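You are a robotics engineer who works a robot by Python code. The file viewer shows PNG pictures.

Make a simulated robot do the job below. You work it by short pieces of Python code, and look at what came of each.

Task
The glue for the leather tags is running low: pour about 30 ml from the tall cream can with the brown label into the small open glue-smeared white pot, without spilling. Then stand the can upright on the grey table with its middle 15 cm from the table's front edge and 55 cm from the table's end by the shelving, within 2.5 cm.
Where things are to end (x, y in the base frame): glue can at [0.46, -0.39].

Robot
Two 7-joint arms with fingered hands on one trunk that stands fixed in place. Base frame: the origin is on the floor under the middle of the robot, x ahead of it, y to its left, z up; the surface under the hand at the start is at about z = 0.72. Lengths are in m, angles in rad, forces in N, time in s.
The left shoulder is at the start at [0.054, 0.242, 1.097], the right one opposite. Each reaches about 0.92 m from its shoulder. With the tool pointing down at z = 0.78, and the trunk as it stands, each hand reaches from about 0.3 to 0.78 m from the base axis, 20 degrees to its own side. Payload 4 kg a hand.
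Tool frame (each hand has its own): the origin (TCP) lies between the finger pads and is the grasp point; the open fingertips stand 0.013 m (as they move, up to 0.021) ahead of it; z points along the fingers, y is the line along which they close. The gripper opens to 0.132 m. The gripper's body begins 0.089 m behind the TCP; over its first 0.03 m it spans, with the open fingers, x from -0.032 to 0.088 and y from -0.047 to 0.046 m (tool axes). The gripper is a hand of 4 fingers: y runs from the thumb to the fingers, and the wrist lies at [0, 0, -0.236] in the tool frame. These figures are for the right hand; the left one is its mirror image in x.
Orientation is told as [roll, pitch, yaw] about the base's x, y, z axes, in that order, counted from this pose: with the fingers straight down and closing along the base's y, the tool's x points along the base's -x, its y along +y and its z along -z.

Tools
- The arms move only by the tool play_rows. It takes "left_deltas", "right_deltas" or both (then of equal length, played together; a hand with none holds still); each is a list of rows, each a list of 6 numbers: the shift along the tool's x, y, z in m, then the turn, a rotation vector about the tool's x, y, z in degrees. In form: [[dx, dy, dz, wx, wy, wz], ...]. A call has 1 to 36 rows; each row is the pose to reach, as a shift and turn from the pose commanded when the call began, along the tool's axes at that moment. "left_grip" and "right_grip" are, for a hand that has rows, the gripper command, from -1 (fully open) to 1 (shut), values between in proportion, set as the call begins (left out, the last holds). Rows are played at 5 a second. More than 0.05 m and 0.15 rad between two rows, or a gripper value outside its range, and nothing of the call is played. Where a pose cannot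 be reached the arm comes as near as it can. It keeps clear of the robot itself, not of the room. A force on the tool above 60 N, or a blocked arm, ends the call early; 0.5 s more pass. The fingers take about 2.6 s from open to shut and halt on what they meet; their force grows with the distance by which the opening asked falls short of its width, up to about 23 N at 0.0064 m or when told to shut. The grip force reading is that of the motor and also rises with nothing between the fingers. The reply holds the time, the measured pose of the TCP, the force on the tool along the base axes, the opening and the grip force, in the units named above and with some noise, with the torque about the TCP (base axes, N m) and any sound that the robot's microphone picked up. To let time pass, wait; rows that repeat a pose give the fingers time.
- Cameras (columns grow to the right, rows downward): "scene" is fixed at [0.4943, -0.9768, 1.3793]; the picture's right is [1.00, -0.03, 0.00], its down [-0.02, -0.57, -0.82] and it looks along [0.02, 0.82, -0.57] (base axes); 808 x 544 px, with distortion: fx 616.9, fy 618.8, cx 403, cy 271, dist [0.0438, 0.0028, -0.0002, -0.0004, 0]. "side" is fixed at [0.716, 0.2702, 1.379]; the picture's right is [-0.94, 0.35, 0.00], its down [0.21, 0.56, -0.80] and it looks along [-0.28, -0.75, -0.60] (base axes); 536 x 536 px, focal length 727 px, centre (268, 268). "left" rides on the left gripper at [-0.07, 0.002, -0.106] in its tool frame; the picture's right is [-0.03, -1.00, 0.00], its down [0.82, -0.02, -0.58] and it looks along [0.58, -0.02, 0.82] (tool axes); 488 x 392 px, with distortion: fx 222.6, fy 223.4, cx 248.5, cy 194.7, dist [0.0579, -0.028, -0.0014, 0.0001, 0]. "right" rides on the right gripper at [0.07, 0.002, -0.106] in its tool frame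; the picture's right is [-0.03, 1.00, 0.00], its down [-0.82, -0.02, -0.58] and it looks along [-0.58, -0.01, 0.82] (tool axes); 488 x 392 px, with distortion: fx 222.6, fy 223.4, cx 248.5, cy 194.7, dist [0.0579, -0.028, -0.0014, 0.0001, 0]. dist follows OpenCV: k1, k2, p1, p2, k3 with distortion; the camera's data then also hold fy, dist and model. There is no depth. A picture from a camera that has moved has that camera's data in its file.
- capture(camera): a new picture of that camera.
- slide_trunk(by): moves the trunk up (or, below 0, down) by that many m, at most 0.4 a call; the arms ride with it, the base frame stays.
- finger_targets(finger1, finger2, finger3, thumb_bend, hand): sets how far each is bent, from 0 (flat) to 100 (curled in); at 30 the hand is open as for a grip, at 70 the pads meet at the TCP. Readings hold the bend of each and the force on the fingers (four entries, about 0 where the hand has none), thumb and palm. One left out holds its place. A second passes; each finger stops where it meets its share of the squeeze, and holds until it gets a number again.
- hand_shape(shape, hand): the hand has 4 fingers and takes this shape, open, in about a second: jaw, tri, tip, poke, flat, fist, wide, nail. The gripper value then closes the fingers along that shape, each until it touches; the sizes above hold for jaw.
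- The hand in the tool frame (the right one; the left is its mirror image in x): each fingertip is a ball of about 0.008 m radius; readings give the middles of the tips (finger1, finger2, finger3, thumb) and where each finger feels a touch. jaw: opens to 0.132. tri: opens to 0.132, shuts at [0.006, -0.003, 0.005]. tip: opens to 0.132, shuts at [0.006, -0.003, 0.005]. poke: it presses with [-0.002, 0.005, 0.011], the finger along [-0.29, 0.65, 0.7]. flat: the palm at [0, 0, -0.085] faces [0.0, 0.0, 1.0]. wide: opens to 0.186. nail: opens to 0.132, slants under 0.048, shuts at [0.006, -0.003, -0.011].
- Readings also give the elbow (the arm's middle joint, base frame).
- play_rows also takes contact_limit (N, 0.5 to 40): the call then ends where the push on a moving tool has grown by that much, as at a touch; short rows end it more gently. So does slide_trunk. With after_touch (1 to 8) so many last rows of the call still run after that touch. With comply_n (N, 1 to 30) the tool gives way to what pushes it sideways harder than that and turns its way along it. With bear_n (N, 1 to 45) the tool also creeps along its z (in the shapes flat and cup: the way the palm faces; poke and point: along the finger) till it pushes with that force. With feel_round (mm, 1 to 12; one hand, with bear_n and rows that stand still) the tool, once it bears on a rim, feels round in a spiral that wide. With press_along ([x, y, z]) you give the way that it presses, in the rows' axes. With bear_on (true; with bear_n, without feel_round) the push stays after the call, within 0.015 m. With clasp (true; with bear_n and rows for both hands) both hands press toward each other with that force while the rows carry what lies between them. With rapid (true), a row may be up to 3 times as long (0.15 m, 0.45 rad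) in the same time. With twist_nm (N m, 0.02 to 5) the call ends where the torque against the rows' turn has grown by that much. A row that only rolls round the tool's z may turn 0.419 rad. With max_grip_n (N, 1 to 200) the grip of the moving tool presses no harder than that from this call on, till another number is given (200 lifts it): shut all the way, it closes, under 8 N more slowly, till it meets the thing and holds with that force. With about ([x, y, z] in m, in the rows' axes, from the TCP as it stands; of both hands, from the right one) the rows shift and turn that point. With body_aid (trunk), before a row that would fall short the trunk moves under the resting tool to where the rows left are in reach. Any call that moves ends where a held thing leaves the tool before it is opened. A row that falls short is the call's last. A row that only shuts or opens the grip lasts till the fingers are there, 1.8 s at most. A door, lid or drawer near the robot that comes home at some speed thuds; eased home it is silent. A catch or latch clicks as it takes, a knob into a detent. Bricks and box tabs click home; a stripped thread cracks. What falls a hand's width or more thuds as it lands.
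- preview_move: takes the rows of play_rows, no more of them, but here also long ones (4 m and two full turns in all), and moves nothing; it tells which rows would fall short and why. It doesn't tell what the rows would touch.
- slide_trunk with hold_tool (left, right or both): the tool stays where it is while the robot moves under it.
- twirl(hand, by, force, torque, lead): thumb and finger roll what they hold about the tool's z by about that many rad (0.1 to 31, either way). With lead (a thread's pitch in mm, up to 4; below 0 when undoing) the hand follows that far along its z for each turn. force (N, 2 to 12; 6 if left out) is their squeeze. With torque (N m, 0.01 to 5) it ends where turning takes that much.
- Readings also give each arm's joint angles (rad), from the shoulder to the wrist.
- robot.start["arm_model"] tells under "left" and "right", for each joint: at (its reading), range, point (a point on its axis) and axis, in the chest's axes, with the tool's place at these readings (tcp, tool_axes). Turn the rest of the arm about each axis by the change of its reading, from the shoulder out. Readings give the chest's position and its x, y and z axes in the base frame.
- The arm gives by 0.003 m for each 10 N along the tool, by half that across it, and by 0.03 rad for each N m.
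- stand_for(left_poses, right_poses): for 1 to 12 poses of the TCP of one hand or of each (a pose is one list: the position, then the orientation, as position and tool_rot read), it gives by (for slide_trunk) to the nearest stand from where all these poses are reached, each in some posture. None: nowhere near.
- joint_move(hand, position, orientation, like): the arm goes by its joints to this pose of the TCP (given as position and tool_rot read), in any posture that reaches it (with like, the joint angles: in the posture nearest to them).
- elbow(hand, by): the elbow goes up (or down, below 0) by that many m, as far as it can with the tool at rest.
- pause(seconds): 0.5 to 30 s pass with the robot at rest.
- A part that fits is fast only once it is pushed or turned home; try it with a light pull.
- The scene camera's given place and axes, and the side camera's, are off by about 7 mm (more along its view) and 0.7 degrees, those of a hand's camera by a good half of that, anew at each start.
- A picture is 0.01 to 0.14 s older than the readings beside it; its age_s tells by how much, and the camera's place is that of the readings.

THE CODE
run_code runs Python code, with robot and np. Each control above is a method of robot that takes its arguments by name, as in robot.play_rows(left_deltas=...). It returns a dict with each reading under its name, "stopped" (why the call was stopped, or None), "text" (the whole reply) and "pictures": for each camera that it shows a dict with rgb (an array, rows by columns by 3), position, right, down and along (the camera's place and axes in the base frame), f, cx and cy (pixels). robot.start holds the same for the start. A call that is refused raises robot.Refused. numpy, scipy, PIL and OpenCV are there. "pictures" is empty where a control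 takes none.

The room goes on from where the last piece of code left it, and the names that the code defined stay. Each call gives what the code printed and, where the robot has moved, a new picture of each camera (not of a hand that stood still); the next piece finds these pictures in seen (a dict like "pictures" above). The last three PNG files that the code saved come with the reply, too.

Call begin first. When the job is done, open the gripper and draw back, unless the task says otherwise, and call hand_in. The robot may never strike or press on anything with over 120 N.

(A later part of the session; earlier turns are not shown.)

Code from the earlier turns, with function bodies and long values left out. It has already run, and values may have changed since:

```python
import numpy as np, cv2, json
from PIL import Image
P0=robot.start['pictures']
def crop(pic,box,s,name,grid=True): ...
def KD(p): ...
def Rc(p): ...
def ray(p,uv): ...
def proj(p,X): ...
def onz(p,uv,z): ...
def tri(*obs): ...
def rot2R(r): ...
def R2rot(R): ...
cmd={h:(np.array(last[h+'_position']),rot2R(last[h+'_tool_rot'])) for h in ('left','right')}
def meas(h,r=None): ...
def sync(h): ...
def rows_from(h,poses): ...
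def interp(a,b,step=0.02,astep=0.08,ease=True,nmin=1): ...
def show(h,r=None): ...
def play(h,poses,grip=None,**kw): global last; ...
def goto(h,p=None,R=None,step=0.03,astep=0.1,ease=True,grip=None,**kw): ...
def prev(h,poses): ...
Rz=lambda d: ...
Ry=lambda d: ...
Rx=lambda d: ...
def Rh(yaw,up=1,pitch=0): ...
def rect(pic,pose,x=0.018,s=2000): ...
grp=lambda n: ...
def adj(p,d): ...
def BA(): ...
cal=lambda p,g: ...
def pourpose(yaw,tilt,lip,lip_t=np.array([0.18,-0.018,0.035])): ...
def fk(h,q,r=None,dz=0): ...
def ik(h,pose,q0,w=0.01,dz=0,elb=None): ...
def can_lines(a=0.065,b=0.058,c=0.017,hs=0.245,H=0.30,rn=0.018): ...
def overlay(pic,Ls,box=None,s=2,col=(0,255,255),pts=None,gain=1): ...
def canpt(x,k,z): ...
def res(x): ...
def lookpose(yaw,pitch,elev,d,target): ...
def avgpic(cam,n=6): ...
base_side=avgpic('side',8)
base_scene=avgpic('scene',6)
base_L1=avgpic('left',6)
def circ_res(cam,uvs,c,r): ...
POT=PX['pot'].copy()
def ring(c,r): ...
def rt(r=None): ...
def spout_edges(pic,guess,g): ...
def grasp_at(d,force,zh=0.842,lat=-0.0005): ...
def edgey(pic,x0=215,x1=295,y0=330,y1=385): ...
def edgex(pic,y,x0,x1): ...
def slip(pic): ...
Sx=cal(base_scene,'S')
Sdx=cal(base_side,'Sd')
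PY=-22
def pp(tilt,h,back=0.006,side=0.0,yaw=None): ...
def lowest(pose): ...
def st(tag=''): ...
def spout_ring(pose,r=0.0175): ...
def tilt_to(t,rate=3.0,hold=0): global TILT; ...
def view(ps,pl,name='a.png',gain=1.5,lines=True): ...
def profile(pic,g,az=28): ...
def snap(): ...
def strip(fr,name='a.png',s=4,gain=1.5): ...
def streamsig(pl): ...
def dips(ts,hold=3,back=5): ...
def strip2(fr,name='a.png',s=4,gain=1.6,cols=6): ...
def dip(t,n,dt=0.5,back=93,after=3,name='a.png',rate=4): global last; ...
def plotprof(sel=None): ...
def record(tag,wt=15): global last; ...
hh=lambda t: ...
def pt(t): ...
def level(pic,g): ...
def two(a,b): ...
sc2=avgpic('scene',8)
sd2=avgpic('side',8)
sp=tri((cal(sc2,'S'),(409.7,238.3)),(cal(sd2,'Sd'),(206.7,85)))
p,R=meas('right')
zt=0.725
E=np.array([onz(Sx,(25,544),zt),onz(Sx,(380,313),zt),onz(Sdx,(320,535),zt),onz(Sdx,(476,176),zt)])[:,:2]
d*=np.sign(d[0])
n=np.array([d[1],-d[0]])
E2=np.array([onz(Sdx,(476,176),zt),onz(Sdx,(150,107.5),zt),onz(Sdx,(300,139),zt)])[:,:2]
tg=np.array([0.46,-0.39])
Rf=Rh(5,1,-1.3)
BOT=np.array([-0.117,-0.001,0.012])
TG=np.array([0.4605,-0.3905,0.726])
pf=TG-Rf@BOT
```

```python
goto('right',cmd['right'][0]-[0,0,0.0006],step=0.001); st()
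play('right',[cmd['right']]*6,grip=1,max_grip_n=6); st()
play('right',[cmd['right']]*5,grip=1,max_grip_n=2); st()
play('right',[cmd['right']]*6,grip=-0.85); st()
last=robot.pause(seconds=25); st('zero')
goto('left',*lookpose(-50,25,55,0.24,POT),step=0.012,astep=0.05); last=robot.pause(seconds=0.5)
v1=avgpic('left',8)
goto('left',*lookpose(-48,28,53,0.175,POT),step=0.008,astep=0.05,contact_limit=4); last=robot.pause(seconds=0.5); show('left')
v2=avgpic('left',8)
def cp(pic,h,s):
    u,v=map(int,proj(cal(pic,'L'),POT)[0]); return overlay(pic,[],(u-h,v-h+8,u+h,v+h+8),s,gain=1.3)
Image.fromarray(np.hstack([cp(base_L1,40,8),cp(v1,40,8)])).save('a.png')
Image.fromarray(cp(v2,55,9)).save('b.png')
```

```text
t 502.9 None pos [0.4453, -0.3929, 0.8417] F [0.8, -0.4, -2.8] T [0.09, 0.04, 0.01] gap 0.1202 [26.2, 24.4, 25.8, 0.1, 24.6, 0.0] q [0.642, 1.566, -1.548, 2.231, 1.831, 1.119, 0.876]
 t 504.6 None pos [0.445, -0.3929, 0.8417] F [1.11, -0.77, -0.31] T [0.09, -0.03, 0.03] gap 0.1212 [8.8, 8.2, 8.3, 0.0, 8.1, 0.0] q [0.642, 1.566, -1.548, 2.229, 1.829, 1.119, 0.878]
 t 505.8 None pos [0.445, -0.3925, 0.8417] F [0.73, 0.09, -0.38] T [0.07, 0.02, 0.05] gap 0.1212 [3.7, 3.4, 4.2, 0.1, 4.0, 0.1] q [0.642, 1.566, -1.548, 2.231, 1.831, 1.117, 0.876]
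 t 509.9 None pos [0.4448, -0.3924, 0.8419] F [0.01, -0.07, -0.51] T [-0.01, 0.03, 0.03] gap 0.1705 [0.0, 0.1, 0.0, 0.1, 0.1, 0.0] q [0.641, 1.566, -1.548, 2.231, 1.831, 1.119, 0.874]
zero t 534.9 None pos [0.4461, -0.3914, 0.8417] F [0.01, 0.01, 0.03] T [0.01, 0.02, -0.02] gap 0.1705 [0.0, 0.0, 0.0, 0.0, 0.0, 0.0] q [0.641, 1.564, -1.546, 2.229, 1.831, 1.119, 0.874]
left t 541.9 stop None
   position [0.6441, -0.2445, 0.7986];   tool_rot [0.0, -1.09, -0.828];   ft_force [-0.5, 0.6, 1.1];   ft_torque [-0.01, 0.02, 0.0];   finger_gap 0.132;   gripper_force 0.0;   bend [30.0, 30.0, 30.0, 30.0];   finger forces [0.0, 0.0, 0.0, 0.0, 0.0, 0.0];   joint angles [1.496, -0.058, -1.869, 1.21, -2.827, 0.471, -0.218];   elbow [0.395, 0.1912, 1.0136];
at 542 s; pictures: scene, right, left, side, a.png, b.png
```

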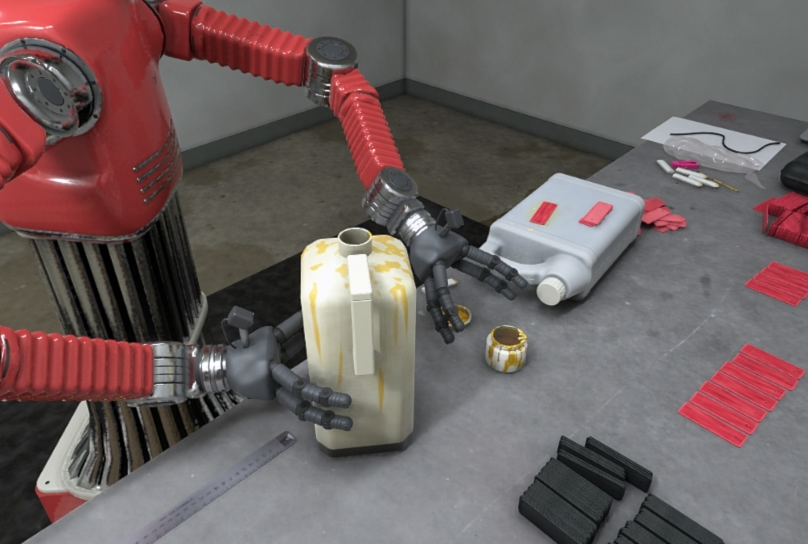

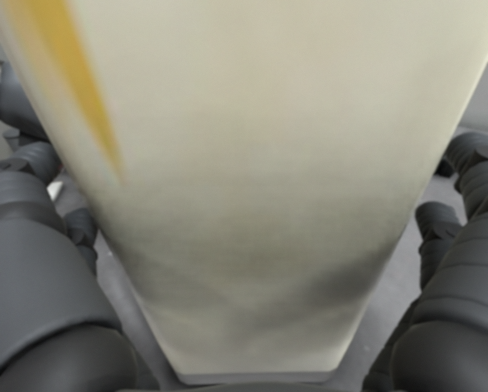

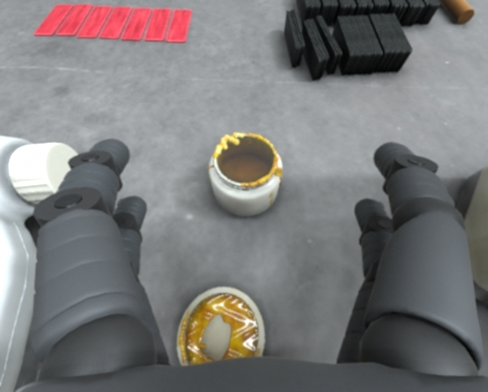

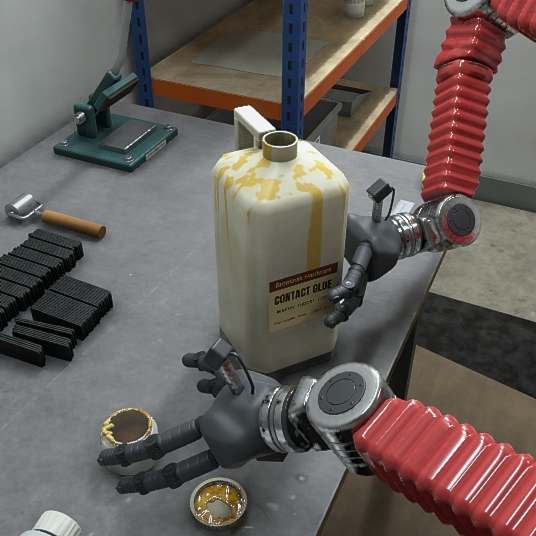

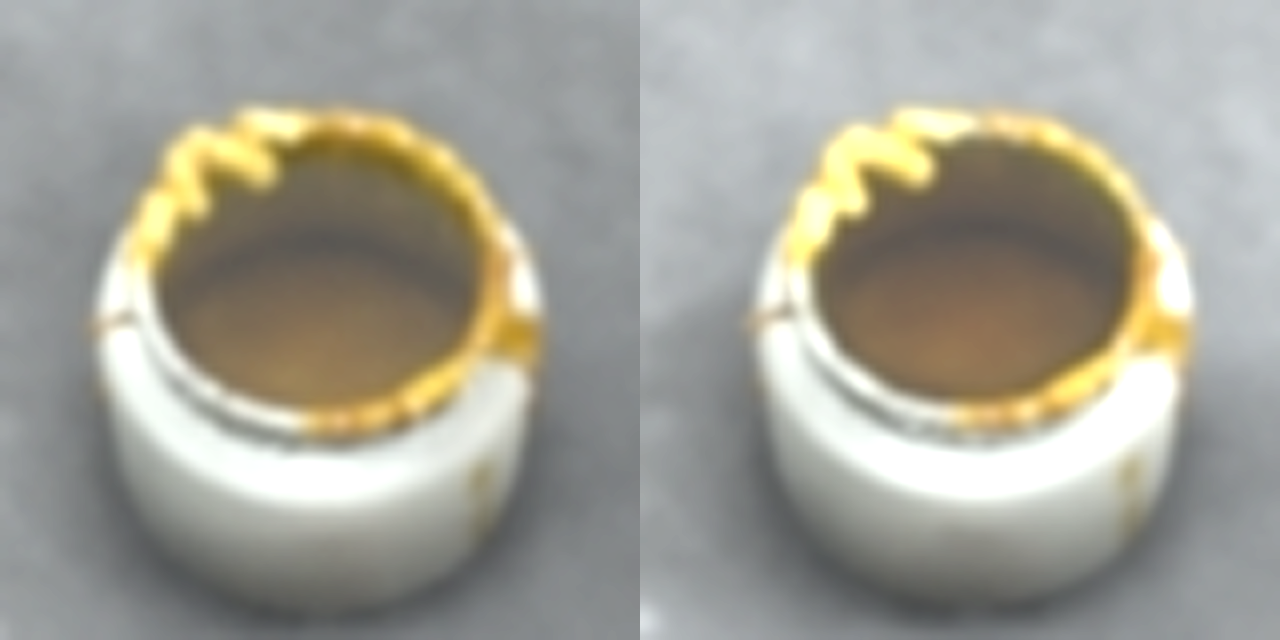

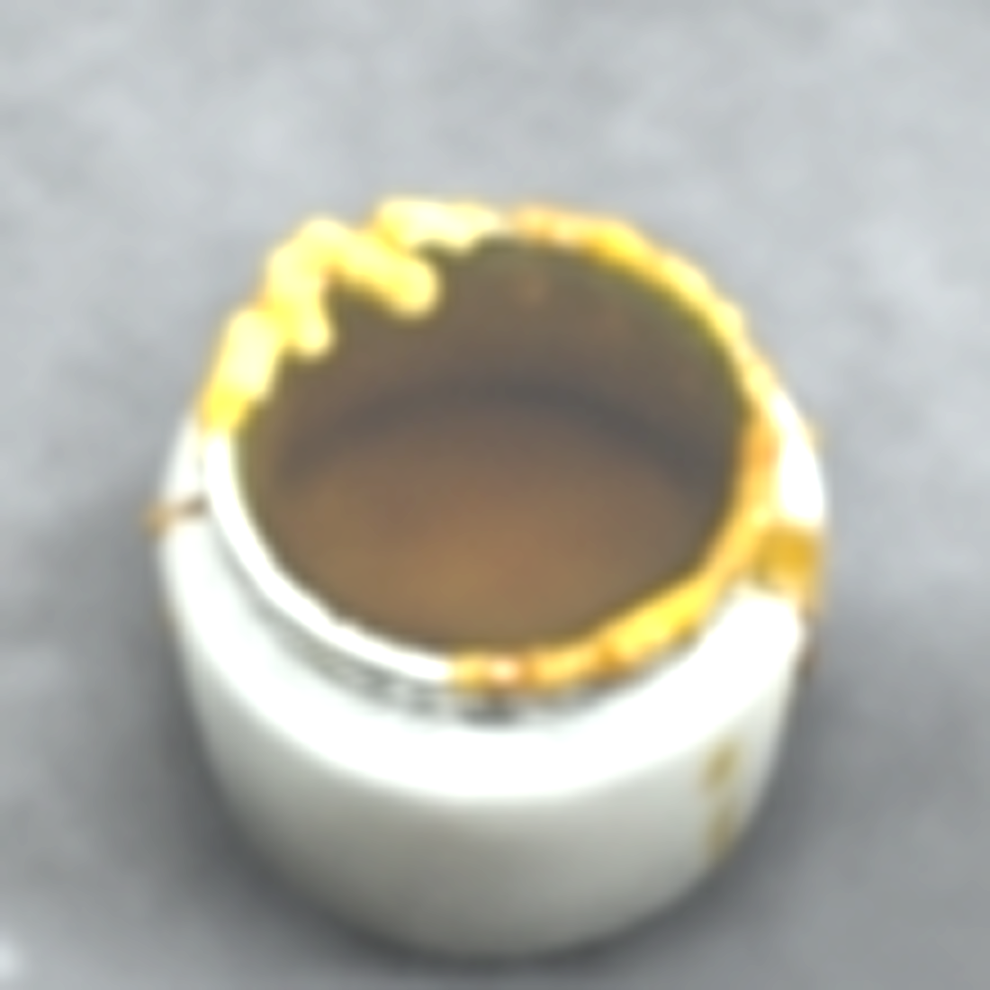

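```python
goto('left',*lookpose(-48,32,55,0.26,POT),step=0.012,astep=0.05)
goto('left',np.array([0.52,-0.08,1.0]),Rh(-35,-1,45),step=0.02); show('left')
sd3=avgpic('side',16); sc3=avgpic('scene',16)
def unwrap(pic,g,r=0.0228,az=70):
    cam=cal(pic,g); d=POT-cam['position']; a0=np.arctan2(d[1],d[0])
    zs=np.arange(0.005,-0.030,-0.0001); an=a0+np.radians(np.linspace(az,-az,560))
    Z,A=np.meshgrid(zs,an,indexing='ij')
    P=np.c_[POT[0]+r*np.cos(A.ravel()),POT[1]+r*np.sin(A.ravel()),POT[2]+Z.ravel()]
    uv=proj(cam,P).reshape(*Z.shape,2).astype(np.float32)
    im=cv2.remap(pic['rgb'],uv[...,0],uv[...,1],cv2.INTER_CUBIC)
    im=np.clip(im.astype(float)*1.7,0,255).astype(np.uint8)
    for z in range(0,-30,-5): cv2.line(im,(0,int(50-z*10)),(15,int(50-z*10)),(0,255,255),1); cv2.putText(im,str(z),(17,int(54-z*10)),cv2.FONT_HERSHEY_SIMPLEX,0.4,(0,255,255),1)
    return im
Image.fromarray(np.vstack([np.hstack([unwrap(base_side,'Sd'),unwrap(sd3,'Sd')]),np.hstack([unwrap(base_scene,'S'),unwrap(sc3,'S')]),np.hstack([unwrap(base_L1,'L'),unwrap(v2,'L')])])).save('a.png')
Image.fromarray(np.hstack([overlay(base_side,[],(60,360,220,536),4,gain=1.3),overlay(sd3,[],(60,360,220,536),4,gain=1.3)])).save('b.png')
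```

```text
left t 548.3 stop None
   position [0.517, -0.0802, 0.9998];   tool_rot [0.002, -0.8, -0.609];   ft_force [0.2, 0.7, -0.3];   ft_torque [0.01, -0.01, -0.02];   finger_gap 0.132;   gripper_force 0.0;   bend [30.0, 30.0, 30.0, 30.0];   finger forces [0.1, 0.0, 0.1, 0.0, 0.1, 0.0];   joint angles [2.119, 0.332, -1.787, 2.056, -2.053, 1.026, -0.215];   elbow [0.3725, 0.3306, 1.2303];
at 548 s; pictures: scene, left, side, a.png, b.png
```

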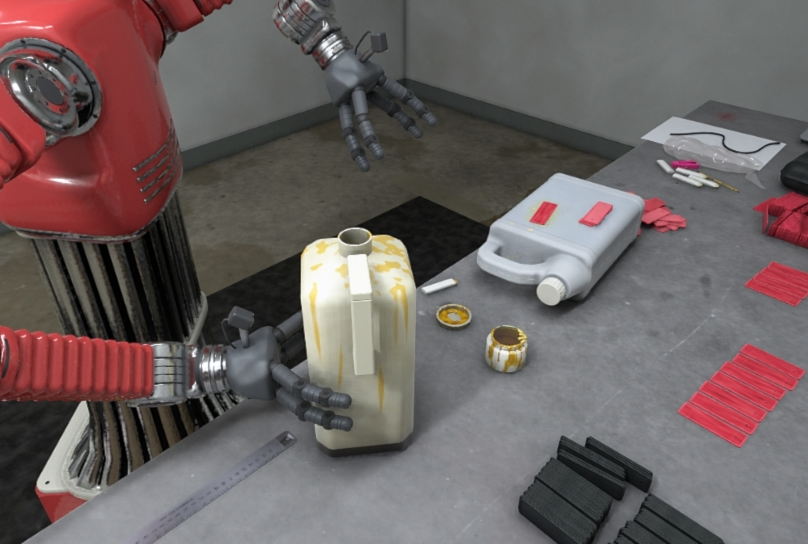

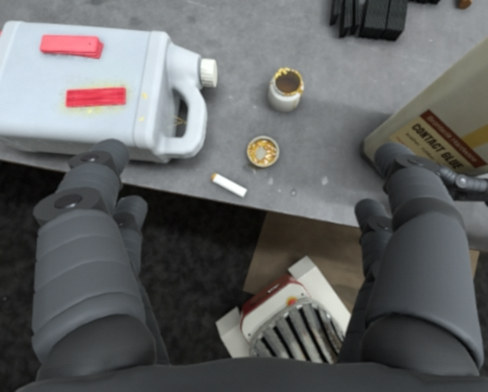

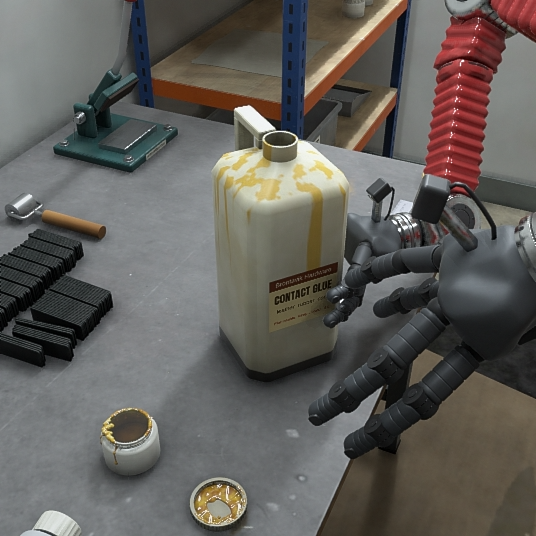

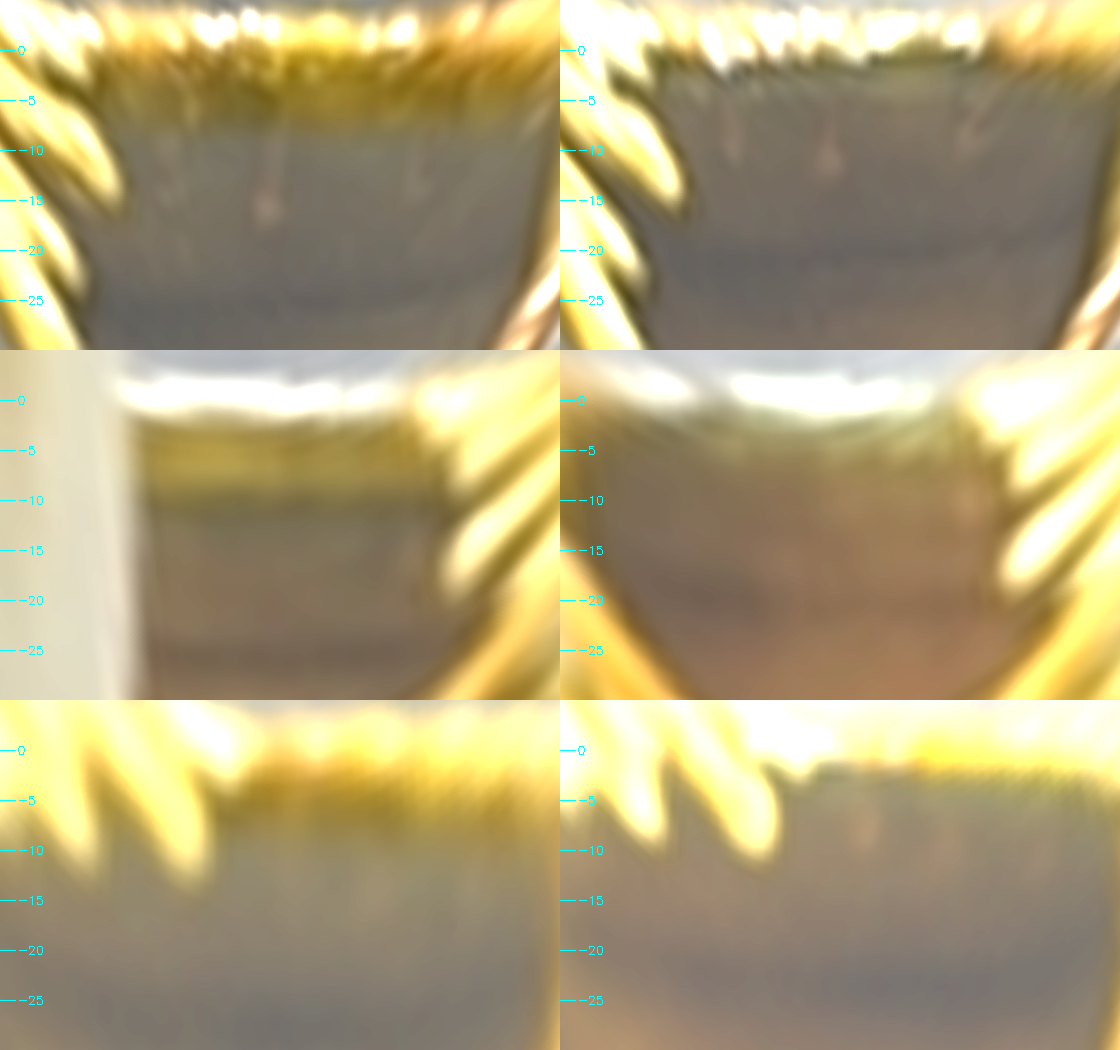

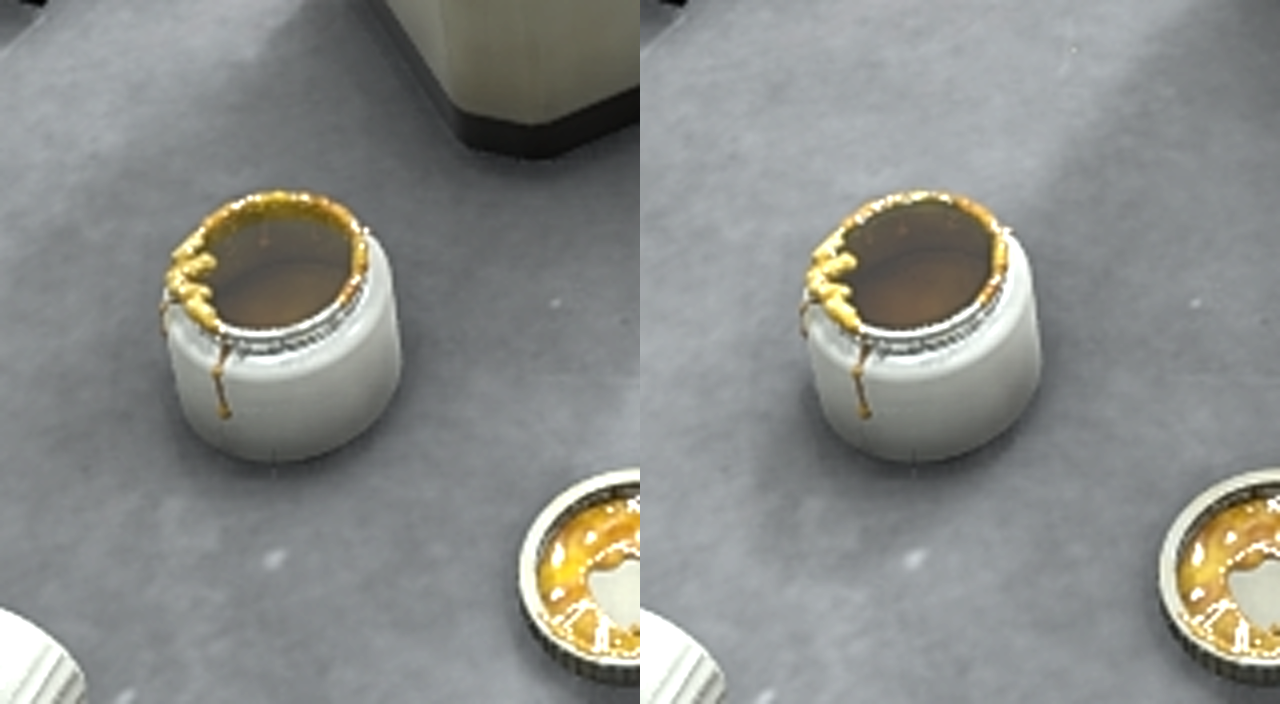

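```python
p,R=cmd['right']
a=(p-R[:,2]*0.095,R); b=(np.array([0.34,-0.53,0.90]),Rh(-5,1))
print(prev('right',[a,b]))
goto('right',*a,step=0.01,contact_limit=5); st()
if not last['stopped']:
    goto('right',*b,step=0.015); st()
last=robot.pause(seconds=2)
sd4=avgpic('side',6); sc4=avgpic('scene',6)
sp=tri((cal(sc4,'S'),(355,236.3)),(cal(sd4,'Sd'),(280.3,138.7))); print(sp)
cen=np.array([0.46,-0.39,0.727])
Lw=[cen+l@Rz(5).T for l in can_lines(0.0627,0.0627,0.0175,hs=0.25,H=0.292)]
Image.fromarray(np.hstack([overlay(cal(sc4,'S'),Lw,(270,200,450,480),3),overlay(cal(sd4,'Sd'),Lw,(190,110,370,390),3)])).save('a.png')
d=np.abs(sc4['rgb'].astype(int)-P0['scene']['rgb'].astype(int)).max(2)
Image.fromarray(np.clip(d*3,0,255).astype(np.uint8)).save('b.png')
```

```text
every row is in reach
right fingertips at the last pose, as now bent (base frame): [[0.326, -0.623, 0.917], [0.325, -0.623, 0.881], [0.342, -0.437, 0.881], [0.341, -0.436, 0.918]]
 t 552.9 None pos [0.3519, -0.3998, 0.8385] F [0.4, -0.1, -0.1] T [0.0, -0.01, -0.02] gap 0.1705 [0.1, 0.0, 0.0, 0.0, 0.0, 0.0] q [0.48, 1.669, -1.682, 2.307, 1.62, 1.34, 0.941]
 t 556.1 None pos [0.3408, -0.5303, 0.9001] F [1.2, -0.1, -0.1] T [0.01, 0.01, 0.0] gap 0.1705 [0.0, 0.0, 0.0, 0.0, 0.1, 0.1] q [0.52, 1.976, -1.669, 2.262, 1.702, 1.304, 1.253]
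(array([ 0.4603, -0.3893,  1.0192]), [array([-0.7, -0.3]), array([-0.8,  0.2])])
at 558 s; pictures: scene, right, side, a.png, b.png
```

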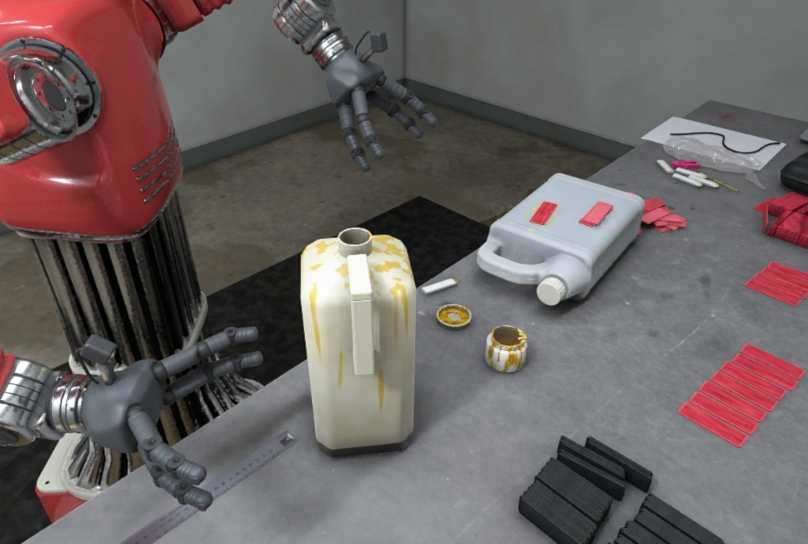

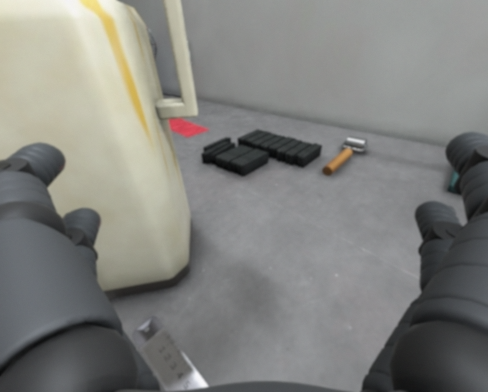

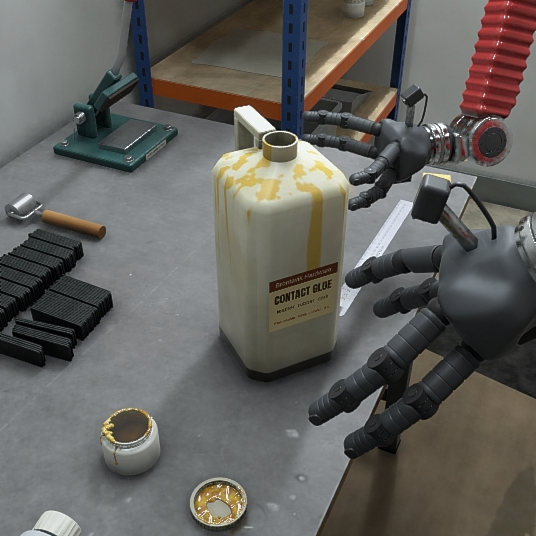

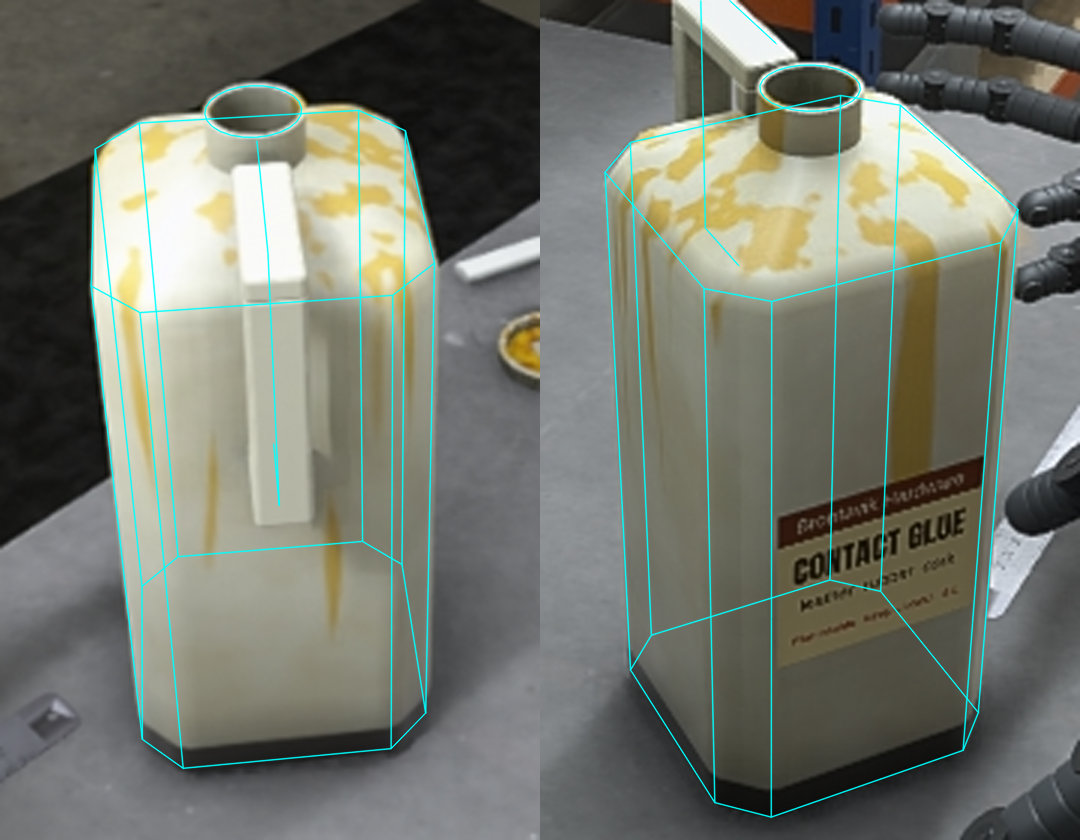

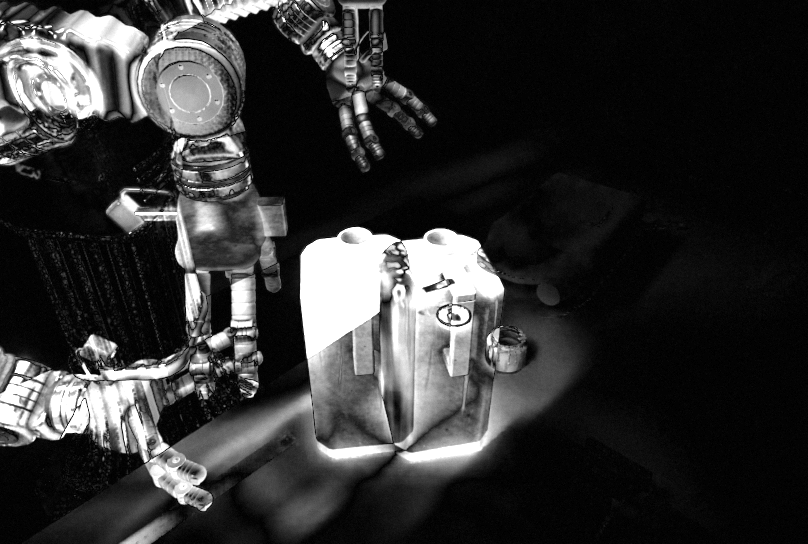

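```python
c=(np.array([0.33,-0.62,0.96]),Rh(-15,1))
t=prev('right',interp(cmd['right'],c,0.03,0.1)); print(t)
if t.startswith('every row'): goto('right',*c,step=0.015,grip=-1)
last=robot.pause(seconds=2); st()
```

```text
every row is in reach
right fingertips at the last pose, as now bent (base frame): [[0.3, -0.709, 0.977], [0.299, -0.709, 0.941], [0.348, -0.528, 0.941], [0.347, -0.527, 0.978]]
 t 563.0 None pos [0.3311, -0.6208, 0.9589] F [0.0, 0.05, -0.18] T [-0.05, -0.02, 0.01] gap 0.1849 [0.0, 0.0, 0.0, 0.0, 0.0, 0.0] q [0.546, 2.171, -1.614, 2.224, 1.843, 1.22, 1.419]
at 563 s; pictures: scene, right, side
```

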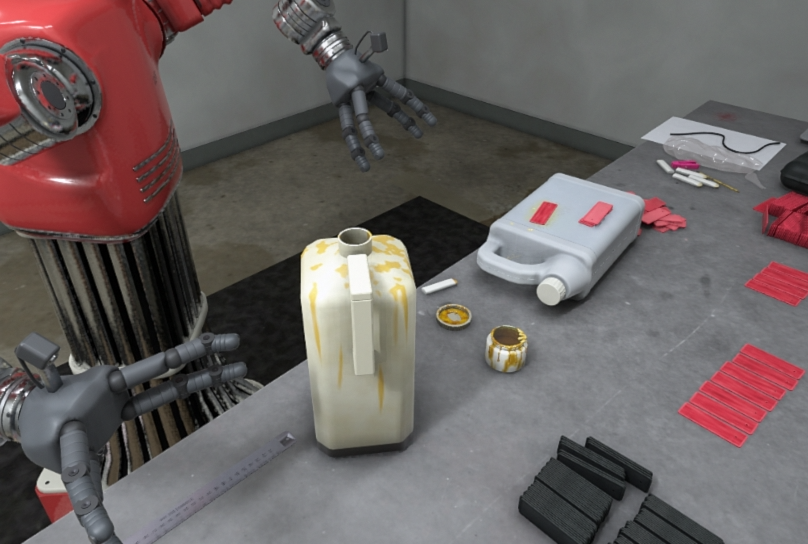

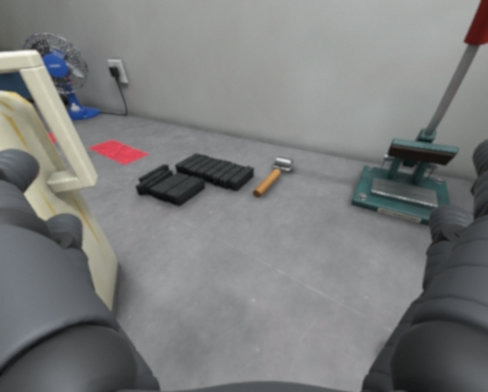

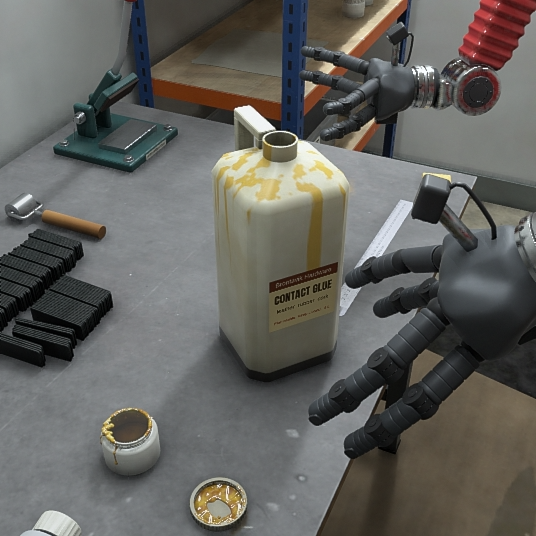

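Request:
hand_in()

```text
Handed in.
```

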